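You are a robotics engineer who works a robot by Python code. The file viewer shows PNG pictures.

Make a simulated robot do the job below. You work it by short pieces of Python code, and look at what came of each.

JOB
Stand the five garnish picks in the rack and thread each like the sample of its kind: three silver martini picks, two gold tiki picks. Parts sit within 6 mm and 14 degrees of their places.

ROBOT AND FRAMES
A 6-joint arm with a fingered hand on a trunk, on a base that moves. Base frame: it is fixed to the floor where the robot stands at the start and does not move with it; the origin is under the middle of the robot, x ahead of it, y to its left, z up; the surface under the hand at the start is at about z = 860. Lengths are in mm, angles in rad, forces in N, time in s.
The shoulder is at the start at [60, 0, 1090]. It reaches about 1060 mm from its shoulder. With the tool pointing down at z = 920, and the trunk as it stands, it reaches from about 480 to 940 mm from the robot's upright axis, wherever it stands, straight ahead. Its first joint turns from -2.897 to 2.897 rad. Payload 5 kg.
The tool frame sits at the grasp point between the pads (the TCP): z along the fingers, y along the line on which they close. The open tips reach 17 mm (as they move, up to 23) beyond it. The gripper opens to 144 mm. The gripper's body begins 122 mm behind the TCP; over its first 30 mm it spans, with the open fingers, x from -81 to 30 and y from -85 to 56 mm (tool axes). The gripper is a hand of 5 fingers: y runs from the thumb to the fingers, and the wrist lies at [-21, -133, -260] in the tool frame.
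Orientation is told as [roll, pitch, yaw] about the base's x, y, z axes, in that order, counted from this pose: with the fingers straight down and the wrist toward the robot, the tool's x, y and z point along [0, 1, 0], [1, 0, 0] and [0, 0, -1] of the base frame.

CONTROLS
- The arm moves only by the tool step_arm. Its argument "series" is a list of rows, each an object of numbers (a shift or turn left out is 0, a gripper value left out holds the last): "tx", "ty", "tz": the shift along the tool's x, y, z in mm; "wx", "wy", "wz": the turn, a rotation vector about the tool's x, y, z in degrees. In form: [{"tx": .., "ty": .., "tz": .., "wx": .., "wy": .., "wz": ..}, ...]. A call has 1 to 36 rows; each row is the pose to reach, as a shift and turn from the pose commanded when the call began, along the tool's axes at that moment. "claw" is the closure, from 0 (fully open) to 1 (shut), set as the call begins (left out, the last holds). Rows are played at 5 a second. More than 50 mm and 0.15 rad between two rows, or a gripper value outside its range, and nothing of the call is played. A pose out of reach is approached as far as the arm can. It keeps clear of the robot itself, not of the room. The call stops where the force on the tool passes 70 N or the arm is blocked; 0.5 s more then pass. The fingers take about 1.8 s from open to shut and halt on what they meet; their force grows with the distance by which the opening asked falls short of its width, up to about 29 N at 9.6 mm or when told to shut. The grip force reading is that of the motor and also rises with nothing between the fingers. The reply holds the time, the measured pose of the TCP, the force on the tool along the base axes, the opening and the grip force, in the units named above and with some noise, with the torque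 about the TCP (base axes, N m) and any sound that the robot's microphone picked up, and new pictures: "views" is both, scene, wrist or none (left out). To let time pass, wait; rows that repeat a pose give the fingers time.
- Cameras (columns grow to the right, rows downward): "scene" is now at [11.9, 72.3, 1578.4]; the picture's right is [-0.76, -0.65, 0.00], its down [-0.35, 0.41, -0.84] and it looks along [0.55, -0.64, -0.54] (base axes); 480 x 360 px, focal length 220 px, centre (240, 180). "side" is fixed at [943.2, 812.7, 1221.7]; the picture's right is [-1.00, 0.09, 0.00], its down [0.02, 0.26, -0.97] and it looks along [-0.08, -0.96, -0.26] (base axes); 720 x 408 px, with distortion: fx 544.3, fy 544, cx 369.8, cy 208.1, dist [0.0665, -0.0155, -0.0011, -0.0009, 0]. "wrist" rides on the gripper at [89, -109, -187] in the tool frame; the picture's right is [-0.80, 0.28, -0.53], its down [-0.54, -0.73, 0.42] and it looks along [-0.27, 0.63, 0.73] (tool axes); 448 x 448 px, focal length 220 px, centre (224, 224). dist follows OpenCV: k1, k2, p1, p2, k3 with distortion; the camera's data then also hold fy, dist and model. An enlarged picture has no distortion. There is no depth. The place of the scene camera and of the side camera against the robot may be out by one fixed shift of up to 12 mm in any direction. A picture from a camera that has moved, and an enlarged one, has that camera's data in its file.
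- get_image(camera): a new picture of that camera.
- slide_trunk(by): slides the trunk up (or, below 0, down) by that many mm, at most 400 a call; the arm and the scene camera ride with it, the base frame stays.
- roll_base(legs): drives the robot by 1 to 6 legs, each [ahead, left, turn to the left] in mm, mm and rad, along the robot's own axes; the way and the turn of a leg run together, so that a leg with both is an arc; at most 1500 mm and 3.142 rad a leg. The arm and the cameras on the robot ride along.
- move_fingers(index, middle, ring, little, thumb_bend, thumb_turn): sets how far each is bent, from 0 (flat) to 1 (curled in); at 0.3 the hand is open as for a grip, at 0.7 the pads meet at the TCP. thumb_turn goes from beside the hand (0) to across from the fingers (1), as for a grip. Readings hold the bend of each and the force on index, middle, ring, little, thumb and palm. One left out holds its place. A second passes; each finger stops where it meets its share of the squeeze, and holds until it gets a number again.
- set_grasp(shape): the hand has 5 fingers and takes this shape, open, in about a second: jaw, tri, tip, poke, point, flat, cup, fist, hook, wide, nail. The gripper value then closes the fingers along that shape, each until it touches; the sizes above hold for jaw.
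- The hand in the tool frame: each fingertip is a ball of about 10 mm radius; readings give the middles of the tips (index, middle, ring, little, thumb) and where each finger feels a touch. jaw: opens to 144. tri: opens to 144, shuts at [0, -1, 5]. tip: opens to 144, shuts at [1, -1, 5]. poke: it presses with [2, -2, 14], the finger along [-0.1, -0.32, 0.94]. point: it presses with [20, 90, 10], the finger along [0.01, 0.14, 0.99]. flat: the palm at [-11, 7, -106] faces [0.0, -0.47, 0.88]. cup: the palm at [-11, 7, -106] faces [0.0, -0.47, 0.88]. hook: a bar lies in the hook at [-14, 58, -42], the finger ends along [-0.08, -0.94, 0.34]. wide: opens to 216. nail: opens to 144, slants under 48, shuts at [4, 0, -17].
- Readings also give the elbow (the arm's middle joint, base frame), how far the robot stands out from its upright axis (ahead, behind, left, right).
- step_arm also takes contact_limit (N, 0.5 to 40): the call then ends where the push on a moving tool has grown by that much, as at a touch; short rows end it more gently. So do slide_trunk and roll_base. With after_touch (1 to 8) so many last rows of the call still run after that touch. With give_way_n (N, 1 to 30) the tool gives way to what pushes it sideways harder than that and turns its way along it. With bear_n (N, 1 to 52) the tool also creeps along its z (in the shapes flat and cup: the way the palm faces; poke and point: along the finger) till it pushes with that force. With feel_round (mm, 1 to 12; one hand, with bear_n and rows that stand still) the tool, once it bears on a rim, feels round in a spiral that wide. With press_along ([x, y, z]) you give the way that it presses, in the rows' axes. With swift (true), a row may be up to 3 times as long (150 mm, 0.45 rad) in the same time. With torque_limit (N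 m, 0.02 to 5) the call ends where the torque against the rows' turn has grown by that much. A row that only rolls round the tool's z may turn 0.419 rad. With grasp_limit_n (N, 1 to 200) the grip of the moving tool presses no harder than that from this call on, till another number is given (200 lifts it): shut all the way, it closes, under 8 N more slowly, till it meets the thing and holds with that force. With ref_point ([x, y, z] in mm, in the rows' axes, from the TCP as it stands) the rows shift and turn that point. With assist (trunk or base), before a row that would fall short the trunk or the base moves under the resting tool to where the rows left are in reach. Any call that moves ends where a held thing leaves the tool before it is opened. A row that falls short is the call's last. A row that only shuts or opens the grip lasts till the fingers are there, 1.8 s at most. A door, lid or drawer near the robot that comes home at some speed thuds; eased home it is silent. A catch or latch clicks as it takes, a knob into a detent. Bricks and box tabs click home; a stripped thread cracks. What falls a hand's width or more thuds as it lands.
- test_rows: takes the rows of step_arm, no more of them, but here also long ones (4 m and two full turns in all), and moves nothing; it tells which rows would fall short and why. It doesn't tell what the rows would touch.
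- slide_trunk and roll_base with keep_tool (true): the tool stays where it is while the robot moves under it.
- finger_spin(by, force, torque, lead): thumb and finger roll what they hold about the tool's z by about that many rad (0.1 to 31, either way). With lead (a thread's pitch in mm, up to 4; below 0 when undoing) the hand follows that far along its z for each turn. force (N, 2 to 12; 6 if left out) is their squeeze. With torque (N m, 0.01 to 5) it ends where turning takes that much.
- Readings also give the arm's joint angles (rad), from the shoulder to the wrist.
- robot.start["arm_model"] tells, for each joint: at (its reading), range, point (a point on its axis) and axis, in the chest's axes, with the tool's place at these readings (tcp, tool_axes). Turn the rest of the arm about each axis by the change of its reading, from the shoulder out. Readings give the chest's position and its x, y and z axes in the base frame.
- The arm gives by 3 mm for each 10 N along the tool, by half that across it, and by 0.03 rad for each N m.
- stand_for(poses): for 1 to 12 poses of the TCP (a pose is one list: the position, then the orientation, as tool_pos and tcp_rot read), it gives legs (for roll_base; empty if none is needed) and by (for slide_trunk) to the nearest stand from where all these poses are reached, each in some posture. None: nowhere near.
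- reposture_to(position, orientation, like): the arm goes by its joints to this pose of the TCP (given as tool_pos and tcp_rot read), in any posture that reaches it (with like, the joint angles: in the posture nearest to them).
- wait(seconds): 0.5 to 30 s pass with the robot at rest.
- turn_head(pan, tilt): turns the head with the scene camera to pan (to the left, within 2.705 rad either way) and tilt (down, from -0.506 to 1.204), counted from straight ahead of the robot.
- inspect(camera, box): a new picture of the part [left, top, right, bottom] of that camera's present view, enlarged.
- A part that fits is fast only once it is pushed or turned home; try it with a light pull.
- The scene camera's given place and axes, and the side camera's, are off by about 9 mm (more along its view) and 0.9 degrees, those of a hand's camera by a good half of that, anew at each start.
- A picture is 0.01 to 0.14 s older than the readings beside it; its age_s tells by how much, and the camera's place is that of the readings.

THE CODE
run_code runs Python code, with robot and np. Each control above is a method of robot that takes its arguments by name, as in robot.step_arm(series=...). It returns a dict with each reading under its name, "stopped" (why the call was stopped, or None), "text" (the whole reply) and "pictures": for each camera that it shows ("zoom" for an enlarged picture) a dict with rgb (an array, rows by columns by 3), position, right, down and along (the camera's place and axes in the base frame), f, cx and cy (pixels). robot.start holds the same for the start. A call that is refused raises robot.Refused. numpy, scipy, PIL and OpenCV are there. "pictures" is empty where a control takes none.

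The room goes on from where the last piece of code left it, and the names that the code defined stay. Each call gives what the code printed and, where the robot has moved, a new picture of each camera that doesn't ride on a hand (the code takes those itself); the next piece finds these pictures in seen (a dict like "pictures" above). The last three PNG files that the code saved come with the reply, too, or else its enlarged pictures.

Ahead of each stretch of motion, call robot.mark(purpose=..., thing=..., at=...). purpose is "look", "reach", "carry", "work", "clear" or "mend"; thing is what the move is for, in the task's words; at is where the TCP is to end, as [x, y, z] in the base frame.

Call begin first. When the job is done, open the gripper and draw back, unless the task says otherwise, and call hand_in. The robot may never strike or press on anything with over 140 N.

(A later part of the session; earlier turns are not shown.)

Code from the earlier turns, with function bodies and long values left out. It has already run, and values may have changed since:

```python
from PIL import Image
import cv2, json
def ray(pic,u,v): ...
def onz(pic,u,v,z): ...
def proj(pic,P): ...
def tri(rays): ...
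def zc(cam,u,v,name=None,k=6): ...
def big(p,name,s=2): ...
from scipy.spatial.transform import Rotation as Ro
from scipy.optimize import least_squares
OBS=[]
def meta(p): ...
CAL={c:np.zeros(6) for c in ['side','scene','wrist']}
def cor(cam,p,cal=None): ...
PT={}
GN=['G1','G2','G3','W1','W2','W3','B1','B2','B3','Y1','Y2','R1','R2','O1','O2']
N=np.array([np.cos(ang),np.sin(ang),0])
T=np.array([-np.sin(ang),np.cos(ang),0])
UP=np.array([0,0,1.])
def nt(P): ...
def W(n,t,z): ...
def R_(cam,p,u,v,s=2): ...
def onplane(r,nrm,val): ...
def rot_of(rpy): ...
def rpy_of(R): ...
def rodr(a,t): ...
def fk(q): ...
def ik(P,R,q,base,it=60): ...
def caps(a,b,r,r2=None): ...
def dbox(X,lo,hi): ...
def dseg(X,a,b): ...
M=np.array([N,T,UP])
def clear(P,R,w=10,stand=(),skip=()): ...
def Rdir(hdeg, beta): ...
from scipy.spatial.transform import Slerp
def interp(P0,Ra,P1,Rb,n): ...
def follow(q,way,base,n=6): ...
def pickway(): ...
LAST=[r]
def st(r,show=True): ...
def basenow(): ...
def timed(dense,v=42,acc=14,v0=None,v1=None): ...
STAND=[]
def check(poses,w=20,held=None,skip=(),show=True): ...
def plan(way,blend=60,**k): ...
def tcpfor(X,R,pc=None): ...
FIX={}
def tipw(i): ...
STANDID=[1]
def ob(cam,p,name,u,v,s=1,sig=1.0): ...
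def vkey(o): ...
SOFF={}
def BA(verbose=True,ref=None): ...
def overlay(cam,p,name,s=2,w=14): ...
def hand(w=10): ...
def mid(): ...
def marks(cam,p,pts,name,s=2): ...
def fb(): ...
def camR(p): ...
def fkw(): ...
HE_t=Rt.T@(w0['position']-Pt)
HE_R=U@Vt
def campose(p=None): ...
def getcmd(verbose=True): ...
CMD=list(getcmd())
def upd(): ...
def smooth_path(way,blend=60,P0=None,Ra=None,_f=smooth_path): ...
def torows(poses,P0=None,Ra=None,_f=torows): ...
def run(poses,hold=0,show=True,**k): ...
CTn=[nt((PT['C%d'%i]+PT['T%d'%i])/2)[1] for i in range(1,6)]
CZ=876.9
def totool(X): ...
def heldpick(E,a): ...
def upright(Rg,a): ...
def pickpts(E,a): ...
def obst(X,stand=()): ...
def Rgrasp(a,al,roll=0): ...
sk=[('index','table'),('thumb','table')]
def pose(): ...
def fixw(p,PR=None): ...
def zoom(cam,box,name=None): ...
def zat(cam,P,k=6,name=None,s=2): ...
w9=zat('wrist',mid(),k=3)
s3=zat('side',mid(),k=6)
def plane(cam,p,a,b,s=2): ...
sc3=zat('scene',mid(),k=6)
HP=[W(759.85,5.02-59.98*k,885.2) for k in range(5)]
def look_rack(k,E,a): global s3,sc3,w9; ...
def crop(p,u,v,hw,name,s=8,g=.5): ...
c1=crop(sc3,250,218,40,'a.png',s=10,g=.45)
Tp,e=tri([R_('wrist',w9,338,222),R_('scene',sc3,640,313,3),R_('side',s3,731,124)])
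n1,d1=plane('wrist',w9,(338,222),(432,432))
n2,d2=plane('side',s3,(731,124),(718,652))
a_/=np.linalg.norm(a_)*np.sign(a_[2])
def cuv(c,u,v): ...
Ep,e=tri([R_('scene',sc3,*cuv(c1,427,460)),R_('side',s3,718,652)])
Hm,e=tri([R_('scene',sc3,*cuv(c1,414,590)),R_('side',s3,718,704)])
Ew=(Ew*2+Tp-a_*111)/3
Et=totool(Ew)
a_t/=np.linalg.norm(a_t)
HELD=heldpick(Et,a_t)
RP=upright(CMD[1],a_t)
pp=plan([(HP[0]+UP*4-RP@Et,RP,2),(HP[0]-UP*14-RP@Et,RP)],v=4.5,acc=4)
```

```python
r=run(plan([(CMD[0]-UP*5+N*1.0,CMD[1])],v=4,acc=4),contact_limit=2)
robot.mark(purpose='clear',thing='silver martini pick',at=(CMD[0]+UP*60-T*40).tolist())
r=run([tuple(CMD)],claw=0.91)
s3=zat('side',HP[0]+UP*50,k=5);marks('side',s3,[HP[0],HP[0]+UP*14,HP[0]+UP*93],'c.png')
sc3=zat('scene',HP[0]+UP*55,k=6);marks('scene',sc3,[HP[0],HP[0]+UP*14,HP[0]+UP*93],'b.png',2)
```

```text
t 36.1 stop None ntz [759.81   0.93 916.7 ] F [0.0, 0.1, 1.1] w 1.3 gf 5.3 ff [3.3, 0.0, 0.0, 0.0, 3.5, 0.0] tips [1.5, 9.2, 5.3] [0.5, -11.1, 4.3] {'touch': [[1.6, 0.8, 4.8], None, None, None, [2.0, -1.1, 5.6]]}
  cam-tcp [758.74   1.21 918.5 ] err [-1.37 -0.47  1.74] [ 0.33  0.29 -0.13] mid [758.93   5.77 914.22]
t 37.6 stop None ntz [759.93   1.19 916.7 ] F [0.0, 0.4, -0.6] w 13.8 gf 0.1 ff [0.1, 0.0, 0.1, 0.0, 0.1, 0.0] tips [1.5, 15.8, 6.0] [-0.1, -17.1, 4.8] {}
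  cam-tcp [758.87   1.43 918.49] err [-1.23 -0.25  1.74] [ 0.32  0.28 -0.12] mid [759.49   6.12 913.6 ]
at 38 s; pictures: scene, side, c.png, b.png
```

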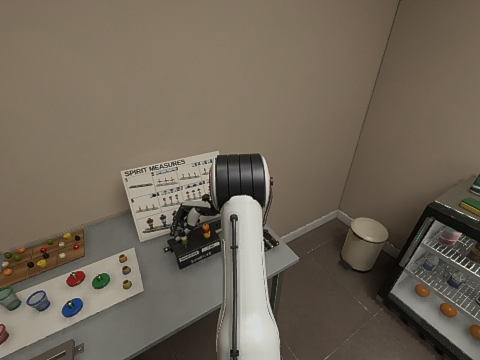

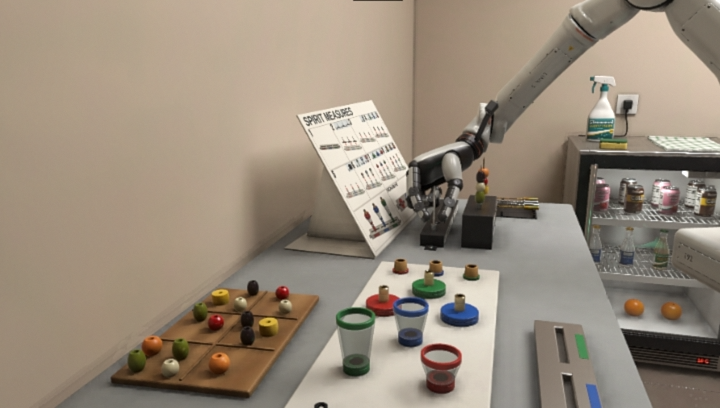

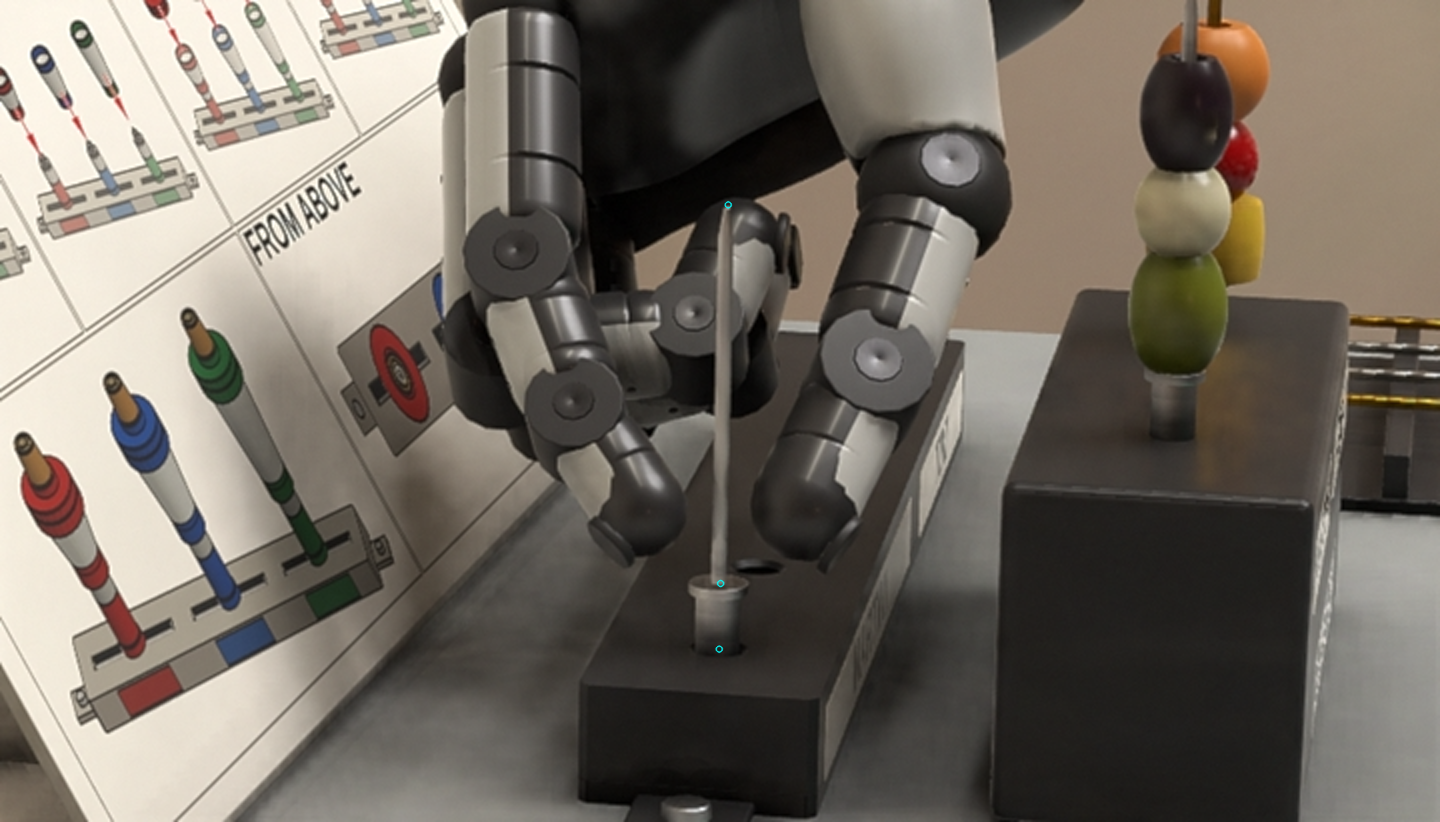

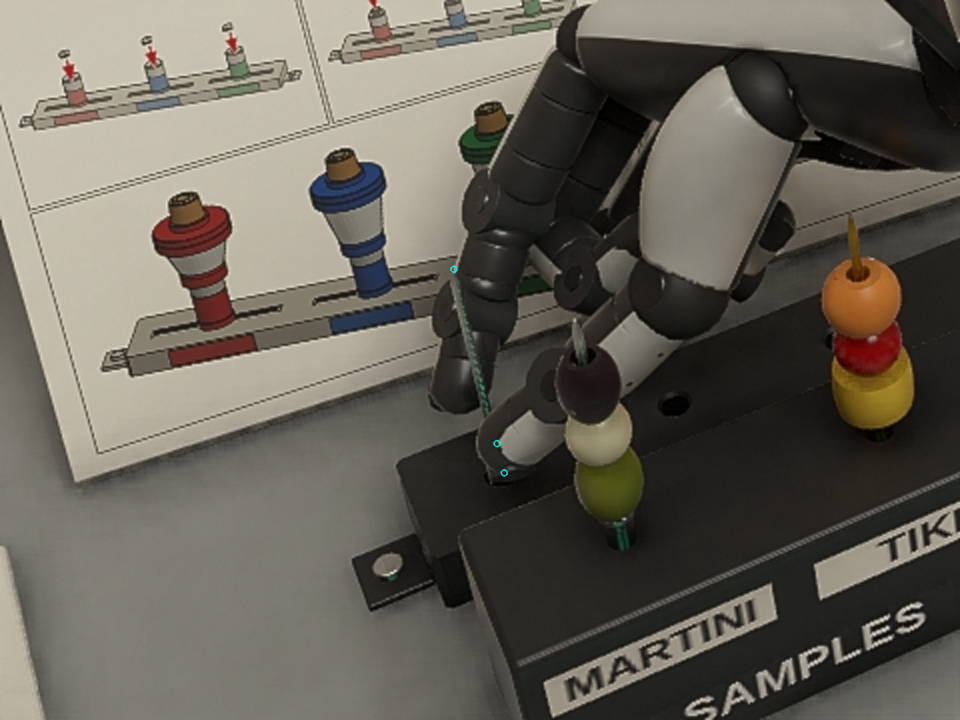

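```python
STAND[:]=[0]
def tipsmodel(w):
    h=w/2+10.5
    I=caps((1,h-.5,5.5),(3,h+10,-16),9.3,10.3)+caps((3,h+10,-16),(8,h+26,-52),11,12)+[np.array([1+dx,h+dy,z,1.2]) for dx in(-4,0,4) for dy,z in((10,6),(7,11),(4.5,14))]
    Th=caps((0,-h-.5,4),(0,-h-15,-24),10.4,11.8)+caps((0,-h-15,-24),(0,-h-32,-72),13,14)+[np.array([dx,-h-dy,z,1.2]) for dx in(-5,0,5) for dy,z in((11.5,5),(8,10),(4.5,14))]
    f=lambda S:np.array([S[i]+(S[i+1]-S[i])*s for i in range(len(S)-1) for s in (0,.33,.66)])
    return np.r_[f(I[:-9]),I[-9:]],np.r_[f(Th[:-9]),Th[-9:]]
for al in (38,42):
 for ro in (0,6,10,14,18,22):
  R=Rgrasp(N,al,ro);G=W(600,CTn[2],CZ);P=G-R@np.array([.8,0,4.4]);out=[]
  for S,j in zip(tipsmodel(7.8),(3,1)):
    X=(M@((R@S[:,:3].T).T+P).T).T
    side=min((dseg(X+[0,0,dz],(578,CTn[j],CZ),(657,CTn[j],CZ))-1.5-S[:,3]).min() for dz in (0,4,8,12))
    own=min((dseg(X+[0,0,dz],(578,CTn[2],CZ),(657,CTn[2],CZ))-1.5-S[:,3]).min() for dz in (0,4,8,12))
    out+=[round(side,1),round(own,1),round((X[:,2]-S[:,3]).min()-862.5,1),round((dbox(X,(628,-354,860),(634,-215,876))-S[:,3]).min(),1)]
  print(al,ro,'index nb/own/plate/rail',out[:4],'thumb',out[4:],clear(P,R,8,STAND,sk)[0])
```

```text
38 0 index nb/own/plate/rail [np.float64(0.1), np.float64(3.1), np.float64(3.0), np.float64(9.8)] thumb [np.float64(-0.8), np.float64(3.0), np.float64(3.0), np.float64(12.2)] (51.2, 'curl', 'table')
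38 6 index nb/own/plate/rail [np.float64(-1.8), np.float64(3.0), np.float64(1.1), np.float64(7.8)] thumb [np.float64(-0.7), np.float64(3.0), np.float64(5.1), np.float64(13.7)] (46.3, 'curl', 'table')
38 10 index nb/own/plate/rail [np.float64(-3.2), np.float64(2.7), np.float64(-0.1), np.float64(6.3)] thumb [np.float64(-0.2), np.float64(3.0), np.float64(6.5), np.float64(14.6)] (42.8, 'curl', 'table')
38 14 index nb/own/plate/rail [np.float64(-4.7), np.float64(2.5), np.float64(-1.2), np.float64(4.7)] thumb [np.float64(1.2), np.float64(3.0), np.float64(7.9), np.float64(15.4)] (39.1, 'curl', 'table')
38 18 index nb/own/plate/rail [np.float64(-6.2), np.float64(2.2), np.float64(-2.3), np.float64(2.8)] thumb [np.float64(1.9), np.float64(3.0), np.float64(9.4), np.float64(16.1)] (35.2, 'curl', 'table')
38 22 index nb/own/plate/rail [np.float64(-8.0), np.float64(1.9), np.float64(-3.3), np.float64(0.8)] thumb [np.float64(2.3), np.float64(3.0), np.float64(10.3), np.float64(16.8)] (31.2, 'curl', 'table')
42 0 index nb/own/plate/rail [np.float64(-0.3), np.float64(3.1), np.float64(3.3), np.float64(8.4)] thumb [np.float64(-1.0), np.float64(3.0), np.float64(3.3), np.float64(10.9)] (49.2, 'curl', 'table')
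42 6 index nb/own/plate/rail [np.float64(-2.3), np.float64(3.0), np.float64(1.3), np.float64(6.2)] thumb [np.float64(-0.7), np.float64(3.0), np.float64(5.3), np.float64(12.6)] (44.4, 'curl', 'table')
42 10 index nb/own/plate/rail [np.float64(-3.7), np.float64(2.7), np.float64(0.1), np.float64(4.6)] thumb [np.float64(-0.4), np.float64(3.0), np.float64(6.7), np.float64(13.6)] (40.9, 'curl', 'table')
42 14 index nb/own/plate/rail [np.float64(-5.2), np.float64(2.5), np.float64(-1.0), np.float64(2.8)] thumb [np.float64(1.1), np.float64(3.0), np.float64(8.1), np.float64(14.5)] (37.2, 'curl', 'table')
42 18 index nb/own/plate/rail [np.float64(-7.0), np.float64(2.2), np.float64(-2.1), np.float64(0.9)] thumb [np.float64(1.9), np.float64(3.0), np.float64(9.4), np.float64(15.3)] (33.4, 'curl', 'table')
42 22 index nb/own/plate/rail [np.float64(-8.9), np.float64(1.9), np.float64(-3.1), np.float64(-1.1)] thumb [np.float64(2.3), np.float64(3.0), np.float64(10.4), np.float64(16.0)] (29.4, 'curl', 'table')
at 38 s; pictures: none, as the robot has not moved
```

```python
for n,a_,b_ in [('iDIP',(572,401),(448,318)),('iPIP',(515,250),(478,200)),('tIP',(877,357),(544,383)),('tMCP',(950,160),(648,293))]:
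    P,e=tri([R_('side',s3,*a_),R_('scene',sc3,*b_)]);print(n,totool(P),np.round(e,1))
print(LAST[0]['fingertips'])
pl_=CMD[1][:,0]
for n,uv in [('inail_top',(592,520)),('inail_bot',(631,566)),('inail_mid',(606,548)),('tnail_top',(860,520)),('tnail_bot',(822,570)),('iball',(640,510)),('tball',(803,509))]:
    print(n,totool(onplane(R_('side',s3,*uv),pl_,pl_@CMD[0]+1)))
c1=crop(s3,360,230,100,'a.png',s=5,g=.6)
```

```text
iDIP [ 13.52  29.58 -12.32] [1.8 1.8]
iPIP [ 18.17  42.48 -47.72] [0. 0.]
tIP [ 16.1  -30.65 -23.65] [0.3 0.3]
tMCP [ 17.95 -47.76 -69.74] [1.1 1.1]
[[1.5, 15.8, 6.0], [-12.0, -5.5, -67.5], [-34.6, -10.5, -79.2], [-51.6, -11.6, -89.4], [-0.1, -17.1, 4.8]]
inail_top [ 1.   26.52  6.66]
inail_bot [ 1.   18.7  17.42]
inail_mid [ 1.   23.71 13.25]
tnail_top [  1.   -27.46   6.12]
tnail_bot [  1.   -19.55  17.95]
iball [ 1.   16.81  4.19]
tball [  1.   -16.07   3.63]
at 38 s; pictures: a.png
```

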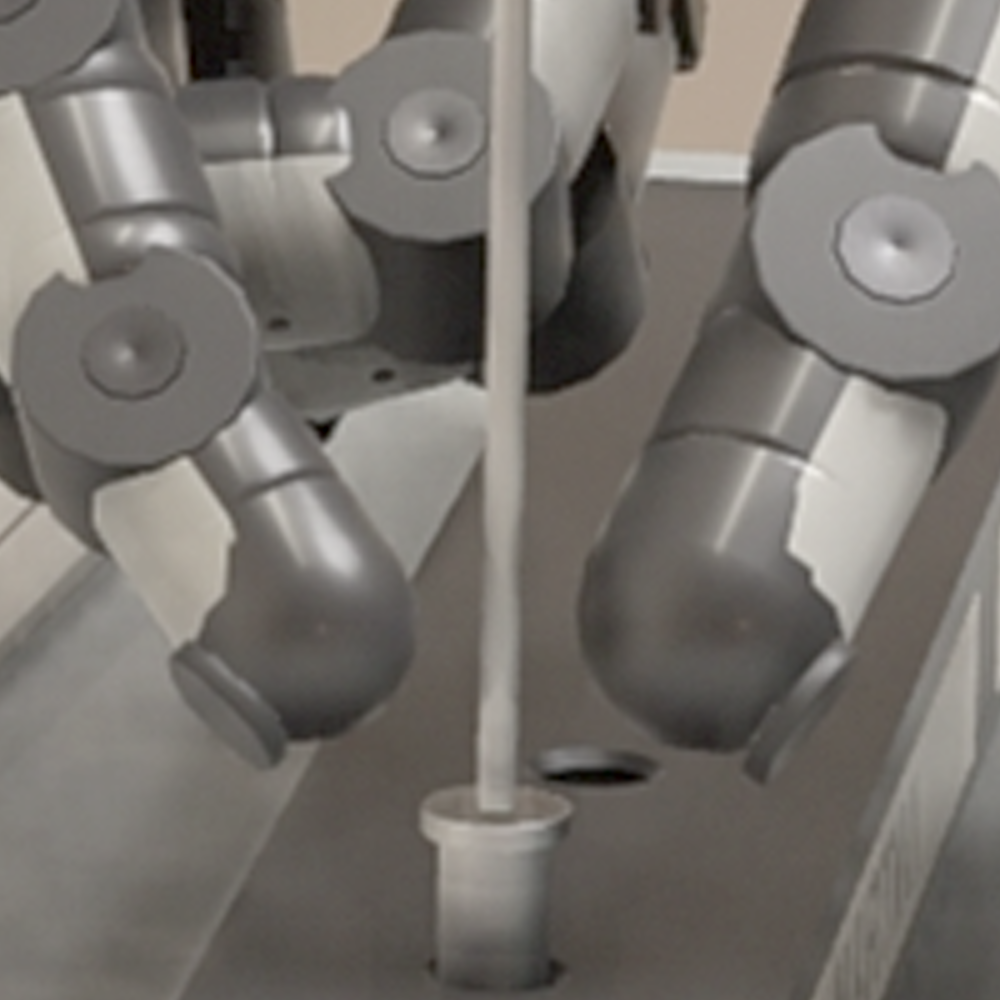

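```python
import inspect as _i
w12=zat('wrist',HP[0]+UP*50,k=3);marks('wrist',w12,[HP[0]+UP*93,PT['mtip'],HP[1],PT['bolt']]+fb(),'a.png')
def BA(verbose=True,ref=None):
    ref=STANDID[0] if ref is None else ref
    al={o['n'] for o in OBS}
    names=sorted(n for n in al if n not in FIX and len({vkey(x) for x in OBS if x['n']==n})>=2)
    obs=[o for o in OBS if o['n'] in names or o['n'] in FIX]
    P0=[PT[n] if n in PT else tri([ray(cor(o['cam'],o['p']),o['u'],o['v']) for o in obs if o['n']==n])[0] for n in names]
    cams=list(CAL);views=sorted({vkey(o) for o in obs if o['cam']!='side'});stands=sorted({o['stand'] for o in obs if o['cam']!='side'}-{ref})
    nv,ns=len(views),len(stands);vi={k:i for i,k in enumerate(views)}
    good={vkey(o) for o in obs if o['p'].get('good')}
    vs=np.array([[.4]*3+[.001]*3 if (k in good or k[0]=='scene') else [1.3]*3+[.003]*3 for k in views])
    pos=np.array([o['p']['position'] for o in obs],float)
    Rn=np.array([camR(o['p']) for o in obs]);ci=np.array([cams.index(o['cam']) for o in obs])
    vv=np.array([vi.get(vkey(o),nv) for o in obs]);si=np.array([stands.index(o['stand']) if o['cam']!='side' and o['stand'] in stands else ns for o in obs])
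    pi_=np.array([names.index(o['n']) if o['n'] in names else -1 for o in obs]);fx=np.array([FIX.get(o['n'],np.zeros(3)) for o in obs])
    xy=np.array([[(o['u']-o['p']['cx'])/o['p']['f'],(o['v']-o['p']['cy'])/o['p']['f']] for o in obs]);wt=np.array([o['p']['f']/o['sig'] for o in obs])
    piv=np.where((ci==2)[:,None],-HE_R.T@HE_t,0)
    def un(x): return x[:18].reshape(3,6),x[18:18+6*nv].reshape(-1,6),x[18+6*nv:18+6*nv+3*ns].reshape(-1,3),x[18+6*nv+3*ns:].reshape(-1,3)
    groups=[[names.index(n) for n in GN if n[0]==k and n in names] for k in 'GWBYRO']+[[i for i,n in enumerate(names) if n[0]==k and n[1:].isdigit()] for k in 'CTEHP']
    Hs=[i for i,n in enumerate(names) if n[0]=='H']
    def f(x):
        cal,vw,so,P=un(x);vw=np.r_[vw,np.zeros((1,6))];so2=np.r_[so,np.zeros((1,3))]
        X=np.where(pi_[:,None]>=0,P[pi_],fx)
        rel=X-pos;sft=so2[si]*(pi_[:,None]>=0)
        rel=rel-np.c_[sft[:,:2],np.zeros(len(obs))]-np.cross(np.c_[np.zeros((len(obs),2)),sft[:,2]],X)
        q=np.einsum('nji,nj->ni',Rn,rel);dv=vw[vv]*((pi_>=0)|(ci!=2))[:,None]
        q=q-dv[:,:3];q=q-np.cross(dv[:,3:],q-piv)
        q=Ro.from_rotvec(cal[ci,3:]).inv().apply(q-cal[ci,:3])
        r=[((q[:,:2]/q[:,2:]-xy)*wt[:,None]).ravel()]
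        for i,c in enumerate(cams):
            a_,b_=(4,.006) if c=='wrist' else (8,.009);r+=[cal[i,:3]/a_,cal[i,3:]/b_]
        r+=[(vw[:-1]/vs).ravel(),(so/[1.5,1.5,.002]).ravel()]
        for g in groups:
            if len(g)>1: r.append((P[g,2]-P[g,2].mean())/.2)
        if len(Hs)>2:
            ks=np.array([int(names[i][1]) for i in Hs]);A=np.c_[np.ones(len(ks)),ks];r.append(((P[Hs,:2]-A@np.linalg.lstsq(A,P[Hs,:2],rcond=None)[0])/.1).ravel())
        return np.concatenate(r)
    x0=np.r_[np.concatenate([CAL[c] for c in cams]),np.zeros(6*nv+3*ns),np.ravel(P0)]
    sc=np.r_[np.tile([1,1,1,.002,.002,.002],3+nv),np.tile([1,1,.002],ns),np.ones(3*len(names))]
    s=least_squares(f,x0,x_scale=sc,loss='soft_l1',f_scale=2,max_nfev=30)
    cal,vw,so,P=un(s.x);CAL.update(dict(zip(cams,cal.copy())));PT.update(dict(zip(names,P.copy())));SOFF.update(dict(zip(stands,so.copy())))
    r=f(s.x)[:2*len(obs)].reshape(-1,2);sd=np.sqrt(np.diag(np.linalg.inv(s.jac.T@s.jac)))
    if verbose:
        for i,c in enumerate(cams): print(c,CAL[c][:3],np.degrees(CAL[c][3:]),'sd',sd[6*i:6*i+3])
        print('stands',so*[1,1,1000],'rms',np.sqrt((r**2).mean()),[(o['cam'],o['n'],np.round(e,1).tolist()) for o,e in zip(obs,r) if np.abs(e).max()>2.2])
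        print('good views',[np.round(np.linalg.norm(vw[vi[k],:3]),2).item() for k in views if k in good])
    return dict(zip(names,un(sd)[3]))
for o in OBS:
    if o['n'] in FIX and o['cam']=='scene': o['sig']=4
FIX['i3']=tipw(0);FIX['th3']=tipw(4)
ob('side',s3,'i3',640,510,2,2);ob('side',s3,'th3',803,509,2,2)
ob('side',s3,'P1',727,205,2);ob('scene',sc3,'P1',453,270,2)
RC=Rgrasp(N,38)
G=W(600,CTn[2],CZ);PCs=np.array([0.9,-0.3,4.3])
Rm=Slerp([0,1],Ro.from_matrix([CMD[1],RC]))
way=[(CMD[0]-T*45+UP*60,CMD[1],25),(W(740,-160,1020),Rm(.2).as_matrix()),(W(625,-270,990),Rm(.9).as_matrix()),(G+UP*50-RC@PCs,RC,20),(G+UP*16-RC@PCs,RC)]
pp=plan(way,v=42,acc=12,v1=8);check(pp,w=12,skip=sk)
```

```text
rows 23 ikerr 0.0 sv 103 dj 0.2 clear [(2.5, 'index', 'p0', 0), (6.4, 'index', 'p0', 1)] held [] q [ 0.65  0.7   1.53 -1.34  1.7   0.87]
at 38 s; pictures: a.png
```

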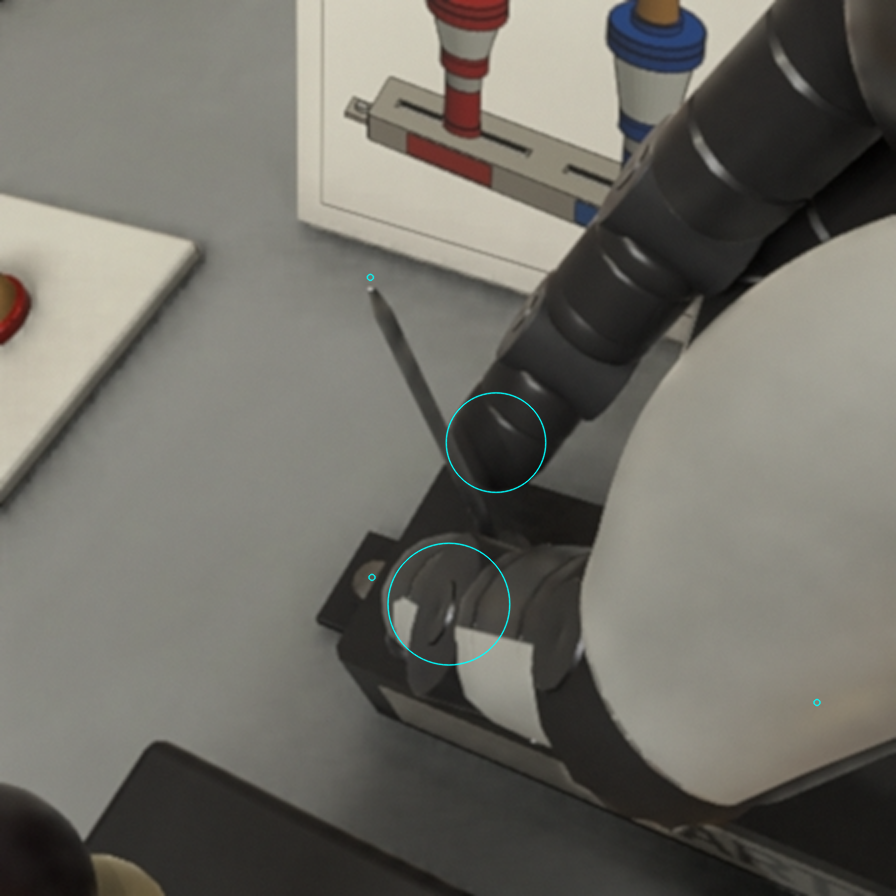

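```python
ob('wrist',w12,'P1',371,289,2)
def hdir(R): h=R[:,2]*[1,1,0];return h/np.linalg.norm(h)
def to_cradle(j,al=38):
    global RC,G
    RC=Rgrasp(N,al);G=W(600,CTn[j],CZ)
    Rm=Slerp([0,1],Ro.from_matrix([CMD[1],RC]));p1=CMD[0]-hdir(CMD[1])*45+UP*60;n1=nt(p1)
    way=[(p1,CMD[1],25),(W(738,min(n1[1]-40,-160),1020),Rm(.2).as_matrix()),(W(625,CTn[j],990),Rm(.9).as_matrix()),(G+UP*50-RC@PCs,RC,20),(G+UP*16-RC@PCs,RC)]
    pp=plan(way,v=42,acc=12,v1=8);check(pp[2:],w=12,skip=sk);return pp
pp=to_cradle(2)
robot.mark(purpose='reach',thing='silver martini pick',at=(G-RC@PCs).tolist())
r=run(pp)
cp=[PT[k+str(i)] for k in 'CTE' for i in range(2,6)]
w9=zat('wrist',G+UP*5+N*15,k=3);marks('wrist',w9,cp+fb(),'a.png')
sc3=zat('scene',G,k=6);marks('scene',sc3,cp+fb(),'b.png',3)
s3=zat('side',G,k=6);marks('side',s3,cp+fb(),'c.png')
```

```text
rows 21 ikerr 0.0 sv 103 dj 0.2 clear [(23.2, 'index', 'p0', 0), (33.7, 'thumb', 'st', 2)] held [] q [ 0.65  0.7   1.53 -1.34  1.7   0.87]
t 42.6 stop None ntz [ 600.86 -286.01  896.  ] F [-0.2, -0.1, 0.3] w 14.1 gf 0.0 ff [0.0, 0.0, 0.0, 0.0, 0.1, 0.0] tips [1.5, 15.8, 6.0] [-0.3, -18.0, 3.5] {}
  cam-tcp [ 602.9  -287.23  896.69] err [ 0.96 -1.16 -0.15] [0.04 0.1  0.11] mid [ 599.48 -285.81  892.65]
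at 43 s; pictures: scene, side, a.png, b.png, c.png
```

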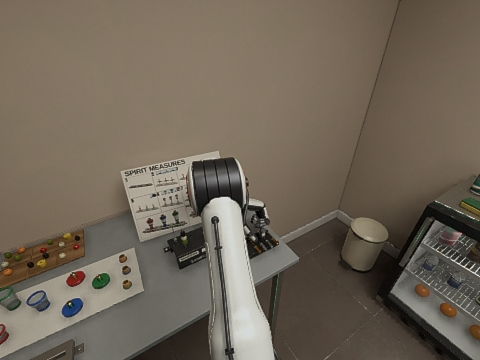

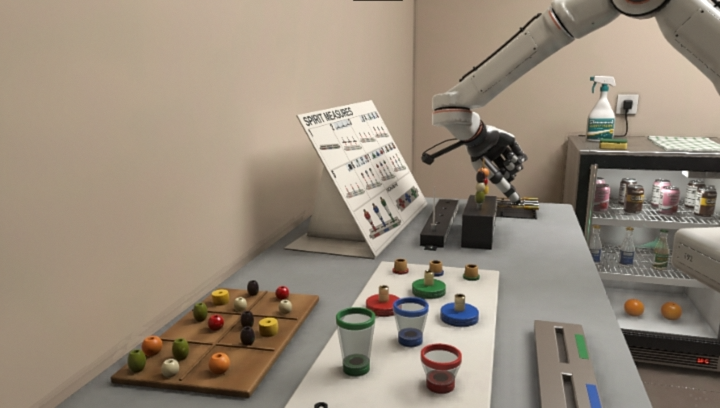

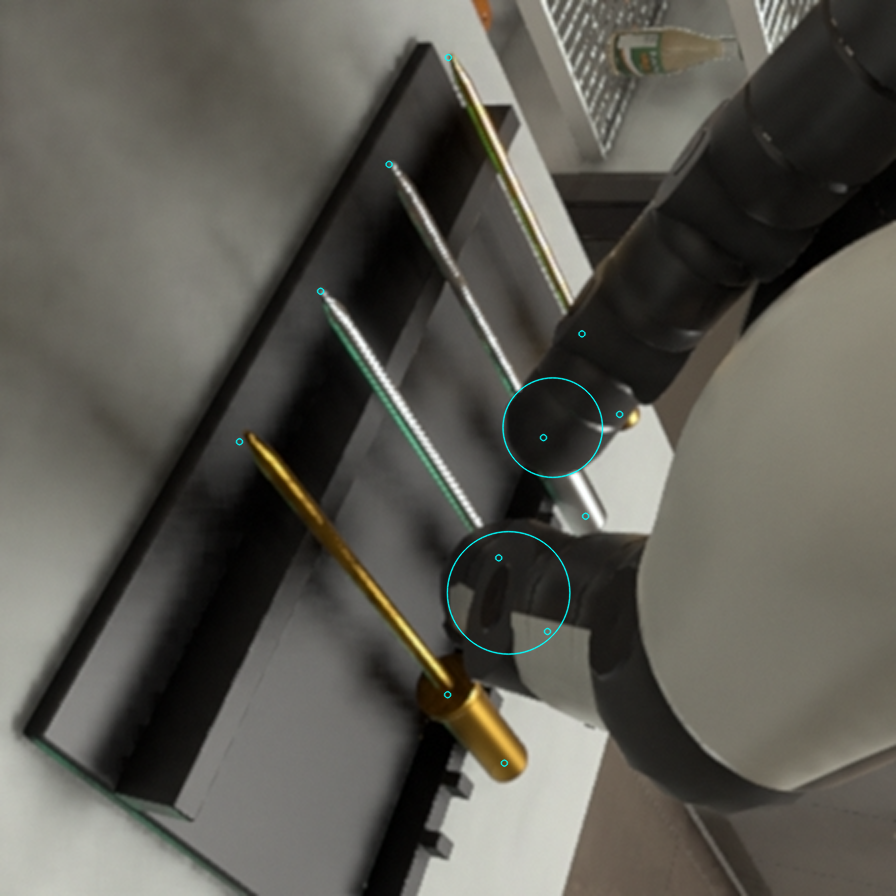

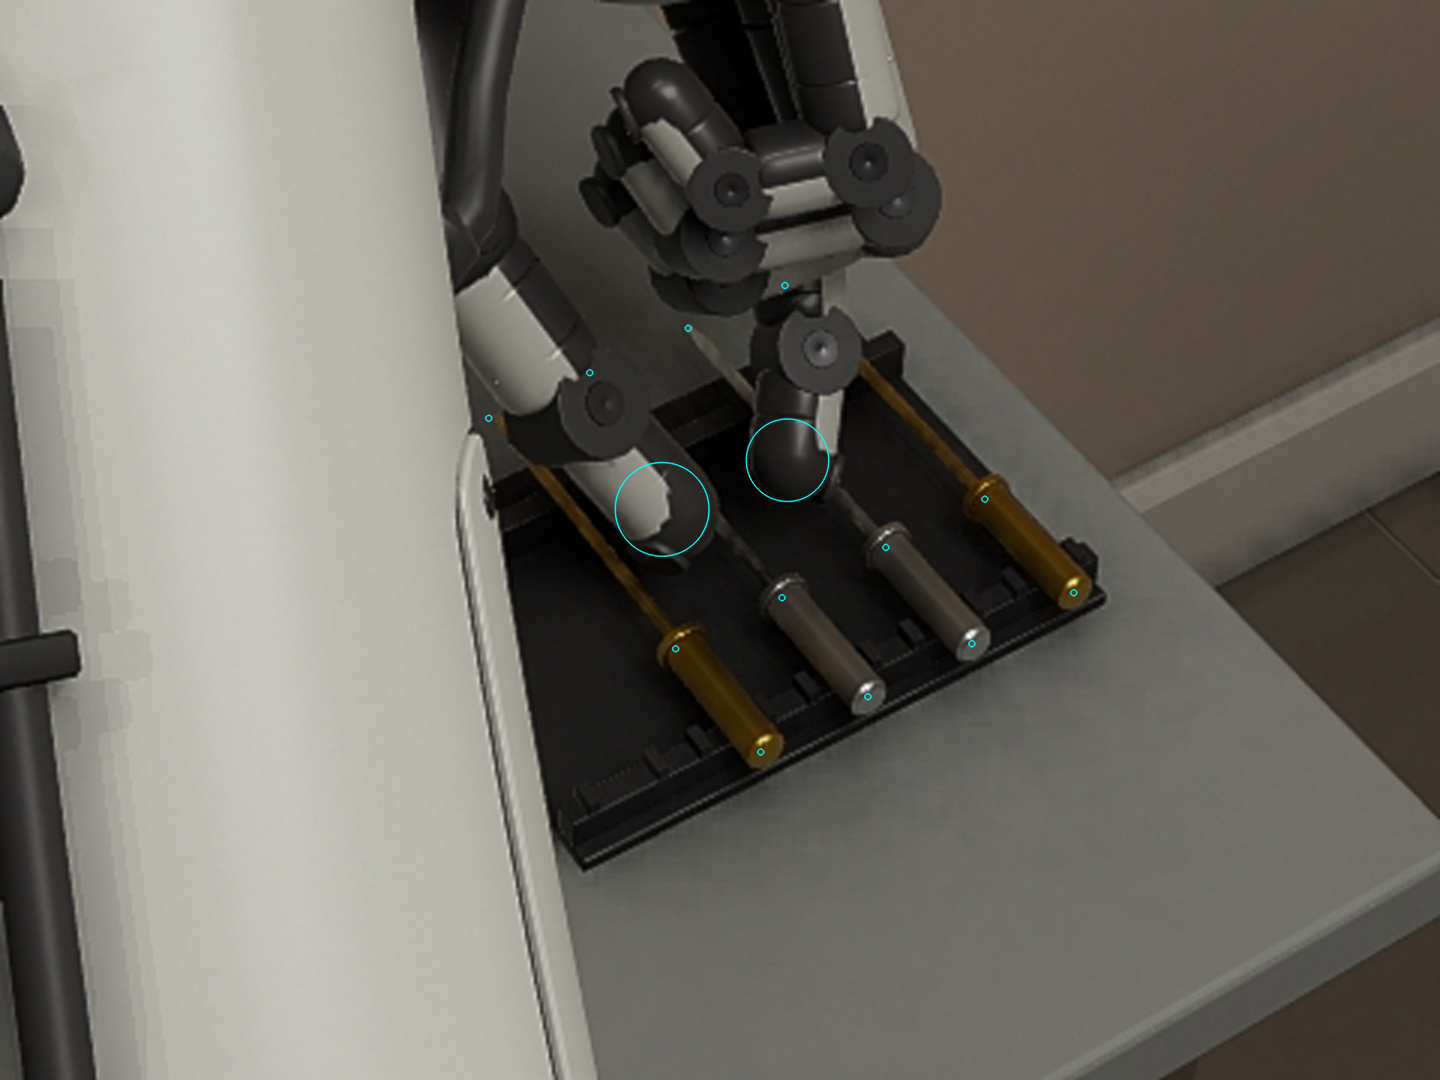

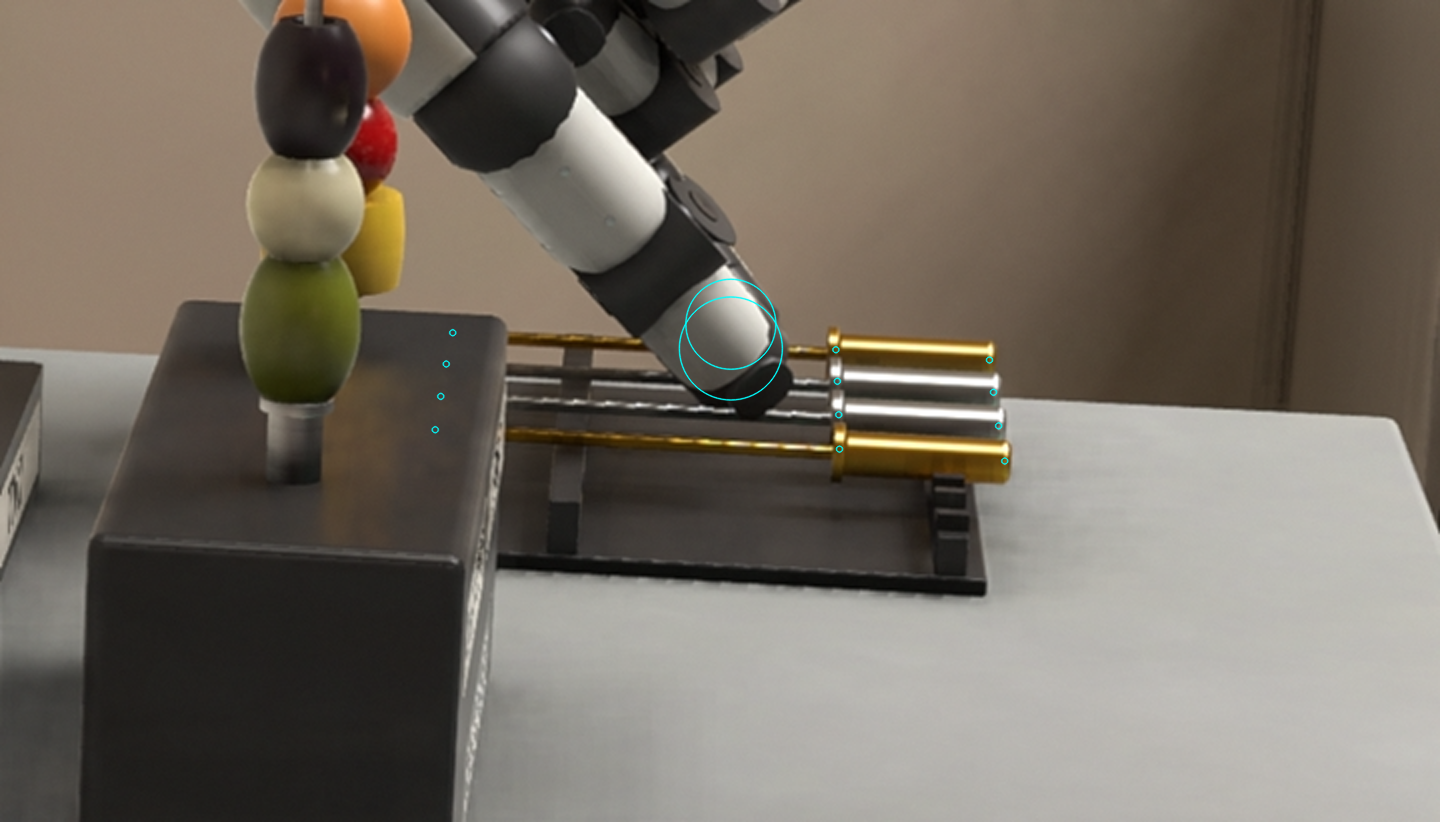

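```python
for i,uv in [(3,(322,291)),(4,(392,163)),(5,(450,55))]: ob('wrist',w9,'T%d'%i,*uv,2)
FIX['i4']=tipw(0);FIX['th4']=tipw(4)
ob('scene',sc3,'i4',793,458,3,1.2);ob('scene',sc3,'th4',671,508,3,1.5);ob('wrist',w9,'i4',554,425,2,1.5)
for i,uv in [(3,(869,696)),(4,(973,643)),(5,(1074,592))]: ob('scene',sc3,'E%d'%i,*uv,3)
sd=BA()
for n in ['C3','T3','C4','T4','C5','T5','H1','H2','H4','H5','P1']: print(n,nt(PT[n]),sd.get(n))
print('T2',nt(onplane(R_('wrist',w9,247,433),UP,PT['T3'][2])),nt(onplane(R_('wrist',w9,450,690),UP,PT['C3'][2])))
print(nt(tri([R_('wrist',w9,554,425),R_('scene',sc3,793,458,3)])[0]),nt(tipw(0)))
```

```text
side [ 5.72  1.03 14.88] [ 0.24 -0.12  0.5 ] sd [2.52 1.8  3.88]
scene [ 0.69 11.52  7.35] [-0.04 -0.21  0.73] sd [2.59 2.57 2.39]
wrist [ 8.43 -1.42 -1.99] [-0.19 -0.31 -0.14] sd [0.61 0.56 1.05]
stands [[-0.23 -0.06 -0.46]] rms 0.3360971616985626 [('wrist', 'i2', [2.2, 0.0])]
good views [0.28, 0.3]
C3 [ 577.27 -285.45  877.24] [0.64 0.65 0.56]
T3 [ 656.51 -285.54  876.65] [0.61 0.52 0.52]
C4 [ 577.19 -313.59  877.25] [0.67 0.63 0.55]
T4 [ 656.64 -313.56  876.68] [0.61 0.57 0.51]
C5 [ 577.25 -341.33  877.25] [0.7  0.74 0.56]
T5 [ 656.58 -341.46  876.69] [0.65 0.64 0.51]
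H1 [758.97   5.23 884.42] [0.48 0.72 0.5 ]
H2 [759.13 -54.81 884.45] [0.45 0.63 0.51]
H4 [ 759.44 -174.88  884.44] [0.54 0.66 0.52]
H5 [ 759.58 -234.92  884.45] [0.63 0.77 0.51]
P1 [759.1    5.1  976.84] [0.55 0.61 0.52]
T2 [ 655.85 -259.63  876.65] [ 577.14 -258.52  877.24]
[ 599.03 -302.78  891.09] [ 599.43 -301.87  891.19]
at 43 s; pictures: none, as the robot has not moved
```

```python
HP=[PT['H1']+(PT['H5']-PT['H1'])*k/4 for k in range(5)]
CTn=[None,-258.9,-285.5,-313.6,-341.4]
G=W(600,CTn[2]+0.4,876.9)
r=run(plan([(G+UP*11-RC@PCs,RC,2),(G-RC@PCs,RC)],v=5,acc=3),claw=0.962,contact_limit=3)
w9=zat('wrist',G+UP*5+N*15,k=3);marks('wrist',w9,cp+fb(),'a.png')
sc3=zat('scene',G,k=6);marks('scene',sc3,cp+fb(),'b.png',3)
```

```text
t 44.3 stop None ntz [ 603.1  -285.75  882.5 ] F [-0.8, 1.0, 2.6] w 6.1 gf 0.2 ff [2.2, 0.0, 0.1, 0.0, 0.1, 0.0] tips [2.0, 12.9, 6.5] [-0.8, -14.0, 3.9] {'touch': [[5.9, 14.5, 18.3], None, None, None, None]}
  cam-tcp [ 601.63 -284.94  881.11] err [-0.3   0.46  0.27] [0.07 0.14 0.16] mid [ 599.22 -285.52  876.28]
at 44 s; pictures: scene, side, a.png, b.png
```

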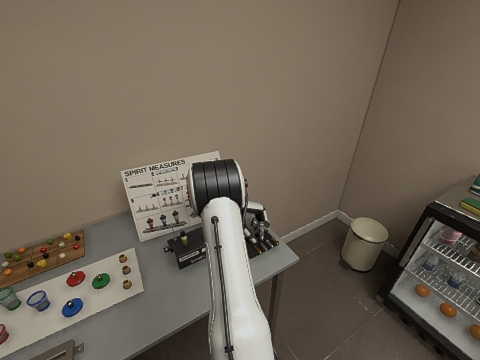

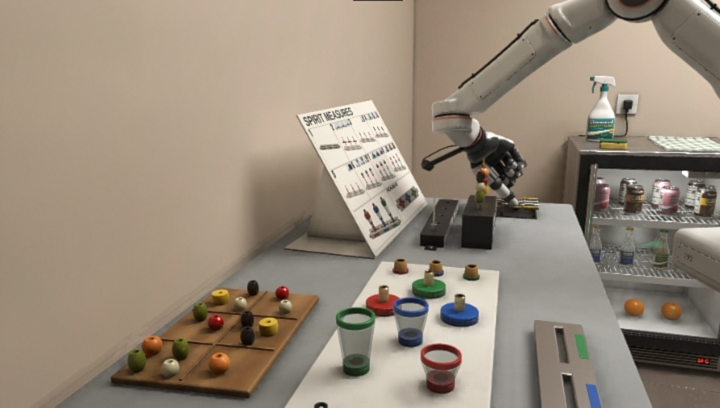

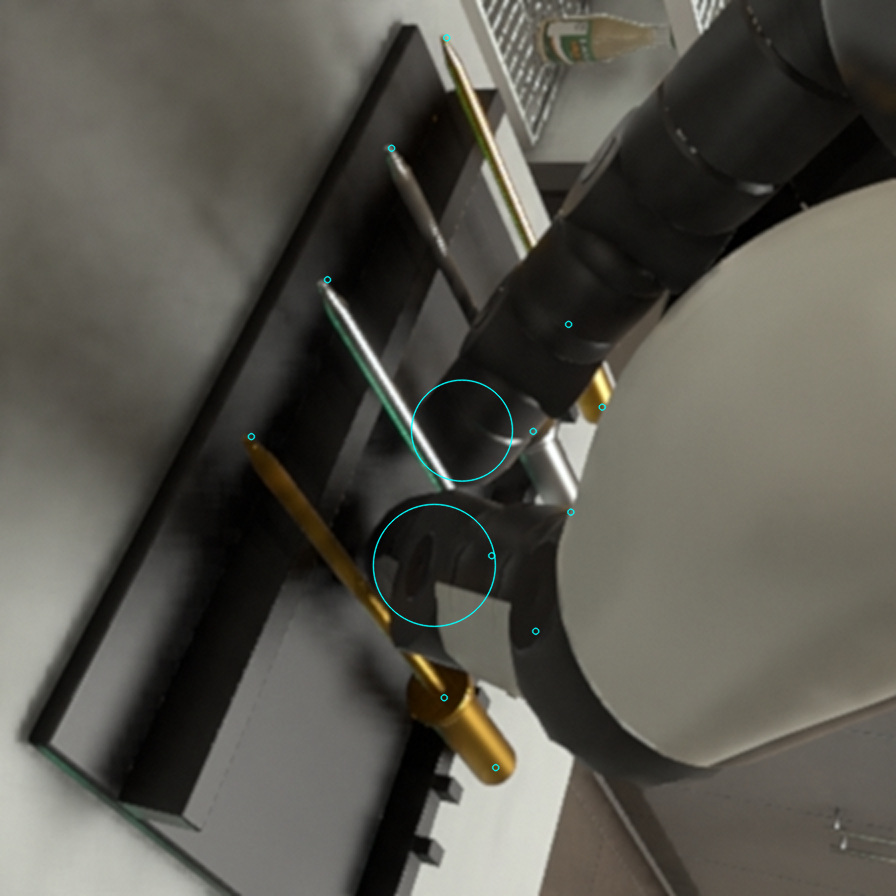

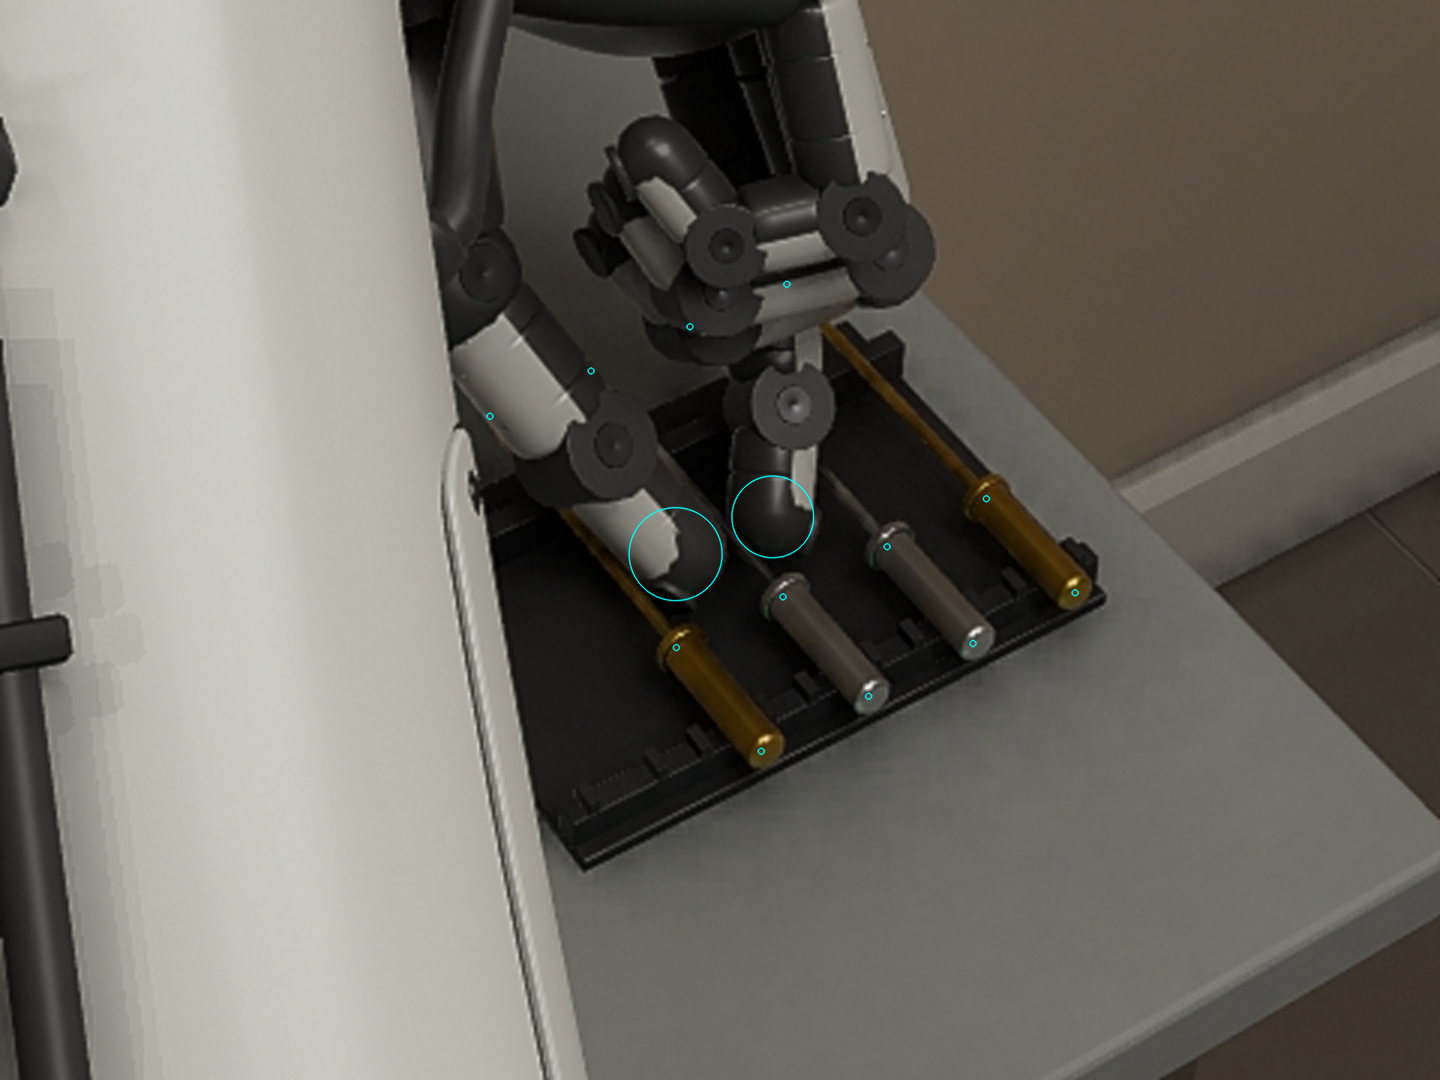

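```python
r=run([(CMD[0]+UP*.6,RC)],claw=1.0,grasp_limit_n=5)
def carry_plan(k,hd,Et,a_t,hover=12):
    global RP,HELD
    HELD=heldpick(Et,a_t);RP=upright(Rdir(hd,45),a_t);Rm=Slerp([0,1],Ro.from_matrix([CMD[1],RP]));n0=nt(CMD[0]);tk=nt(HP[k])[1]
    way=[(CMD[0]+UP*55,CMD[1],25),(W(635,n0[1],1000),Rm(.25).as_matrix()),(W(742,min(tk-40,-150),1015),Rm(.85).as_matrix()),(HP[k]+UP*42-RP@Et,RP,20),(HP[k]+UP*hover-RP@Et,RP)]
    pp=plan(way,v=38,acc=9,v1=8);check(pp[3:],w=3,held=HELD);print(clear(HP[k]-UP*19-RP@Et,RP,14,STAND)[:2]);return pp
def guess(al=44,L=54.5):
    a=np.array([np.cos(np.radians(al)),0,-np.sin(np.radians(al))]);return np.array([1.2,0,4.8])-a*L,a
Et,a_t=guess()
pp=carry_plan(1,99,Et,a_t)
```

```text
t 45.2 stop None ntz [ 603.52 -286.02  882.3 ] F [-0.2, -1.2, 2.9] w 2.2 gf 4.8 ff [6.2, 0.0, 0.0, 0.0, 3.5, 0.0] tips [1.3, 9.4, 4.4] [0.5, -10.9, 4.2] {'touch': [[2.8, 6.4, 10.4], None, None, None, [1.0, -1.3, 4.0]]}
  cam-tcp [ 602.03 -285.3   880.89] err [ 0.09  0.1  -0.55] [-0.01  0.17  0.17] mid [ 600.01 -285.16  877.48]
rows 21 ikerr 0.0 sv 104 dj 0.18 clear [(21.9, 'thumb', 'st', 20), (22.9, 'thumb', 'st', 19)] held [(9.4, 'rack', 20), (14.3, 'rack', 19), (26.8, 'rack', 18)] q [ 0.9   0.64  1.63  0.76  1.35 -1.48]
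[(16.0, 'thumb', 'st'), (17.2, 'thumb', 'block')]
at 45 s; pictures: scene, side
```

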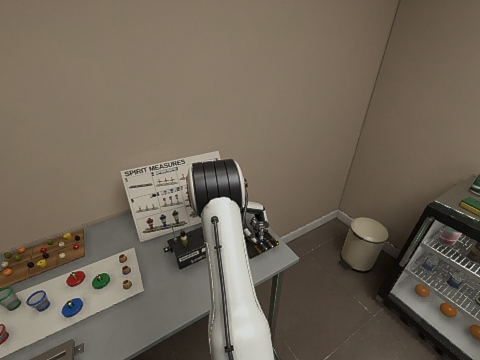

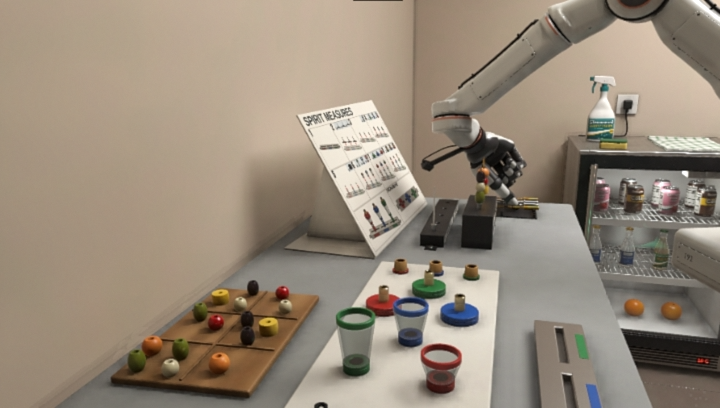

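```python
robot.mark(purpose='carry',thing='silver martini pick',at=(HP[1]-UP*19-RP@Et).tolist())
r=run(plan([(CMD[0]+UP*45,RC)],v=16,acc=7))
w9=zat('wrist',mid(),k=3);marks('wrist',w9,fb(),'a.png')
sc3=zat('scene',mid(),k=6);marks('scene',sc3,cp+fb(),'b.png',2)
s3=zat('side',mid(),k=6);marks('side',s3,fb(),'c.png')
```

```text
t 46.5 stop None ntz [ 601.35 -285.31  926.6 ] F [0.3, -0.8, 0.1] w 0.7 gf 3.3 ff [1.9, 0.1, 0.0, 0.0, 2.0, 0.0] tips [2.6, 9.0, 6.0] [0.5, -10.9, 4.2] {'touch': [[2.3, 1.1, 5.1], None, None, None, [1.7, -1.8, 4.5]]}
  cam-tcp [ 599.84 -285.28  925.31] err [-2.1   0.12 -1.13] [0.05 0.05 0.1 ] mid [ 600.03 -284.95  921.4 ]
at 47 s; pictures: scene, side, a.png, b.png, c.png
```

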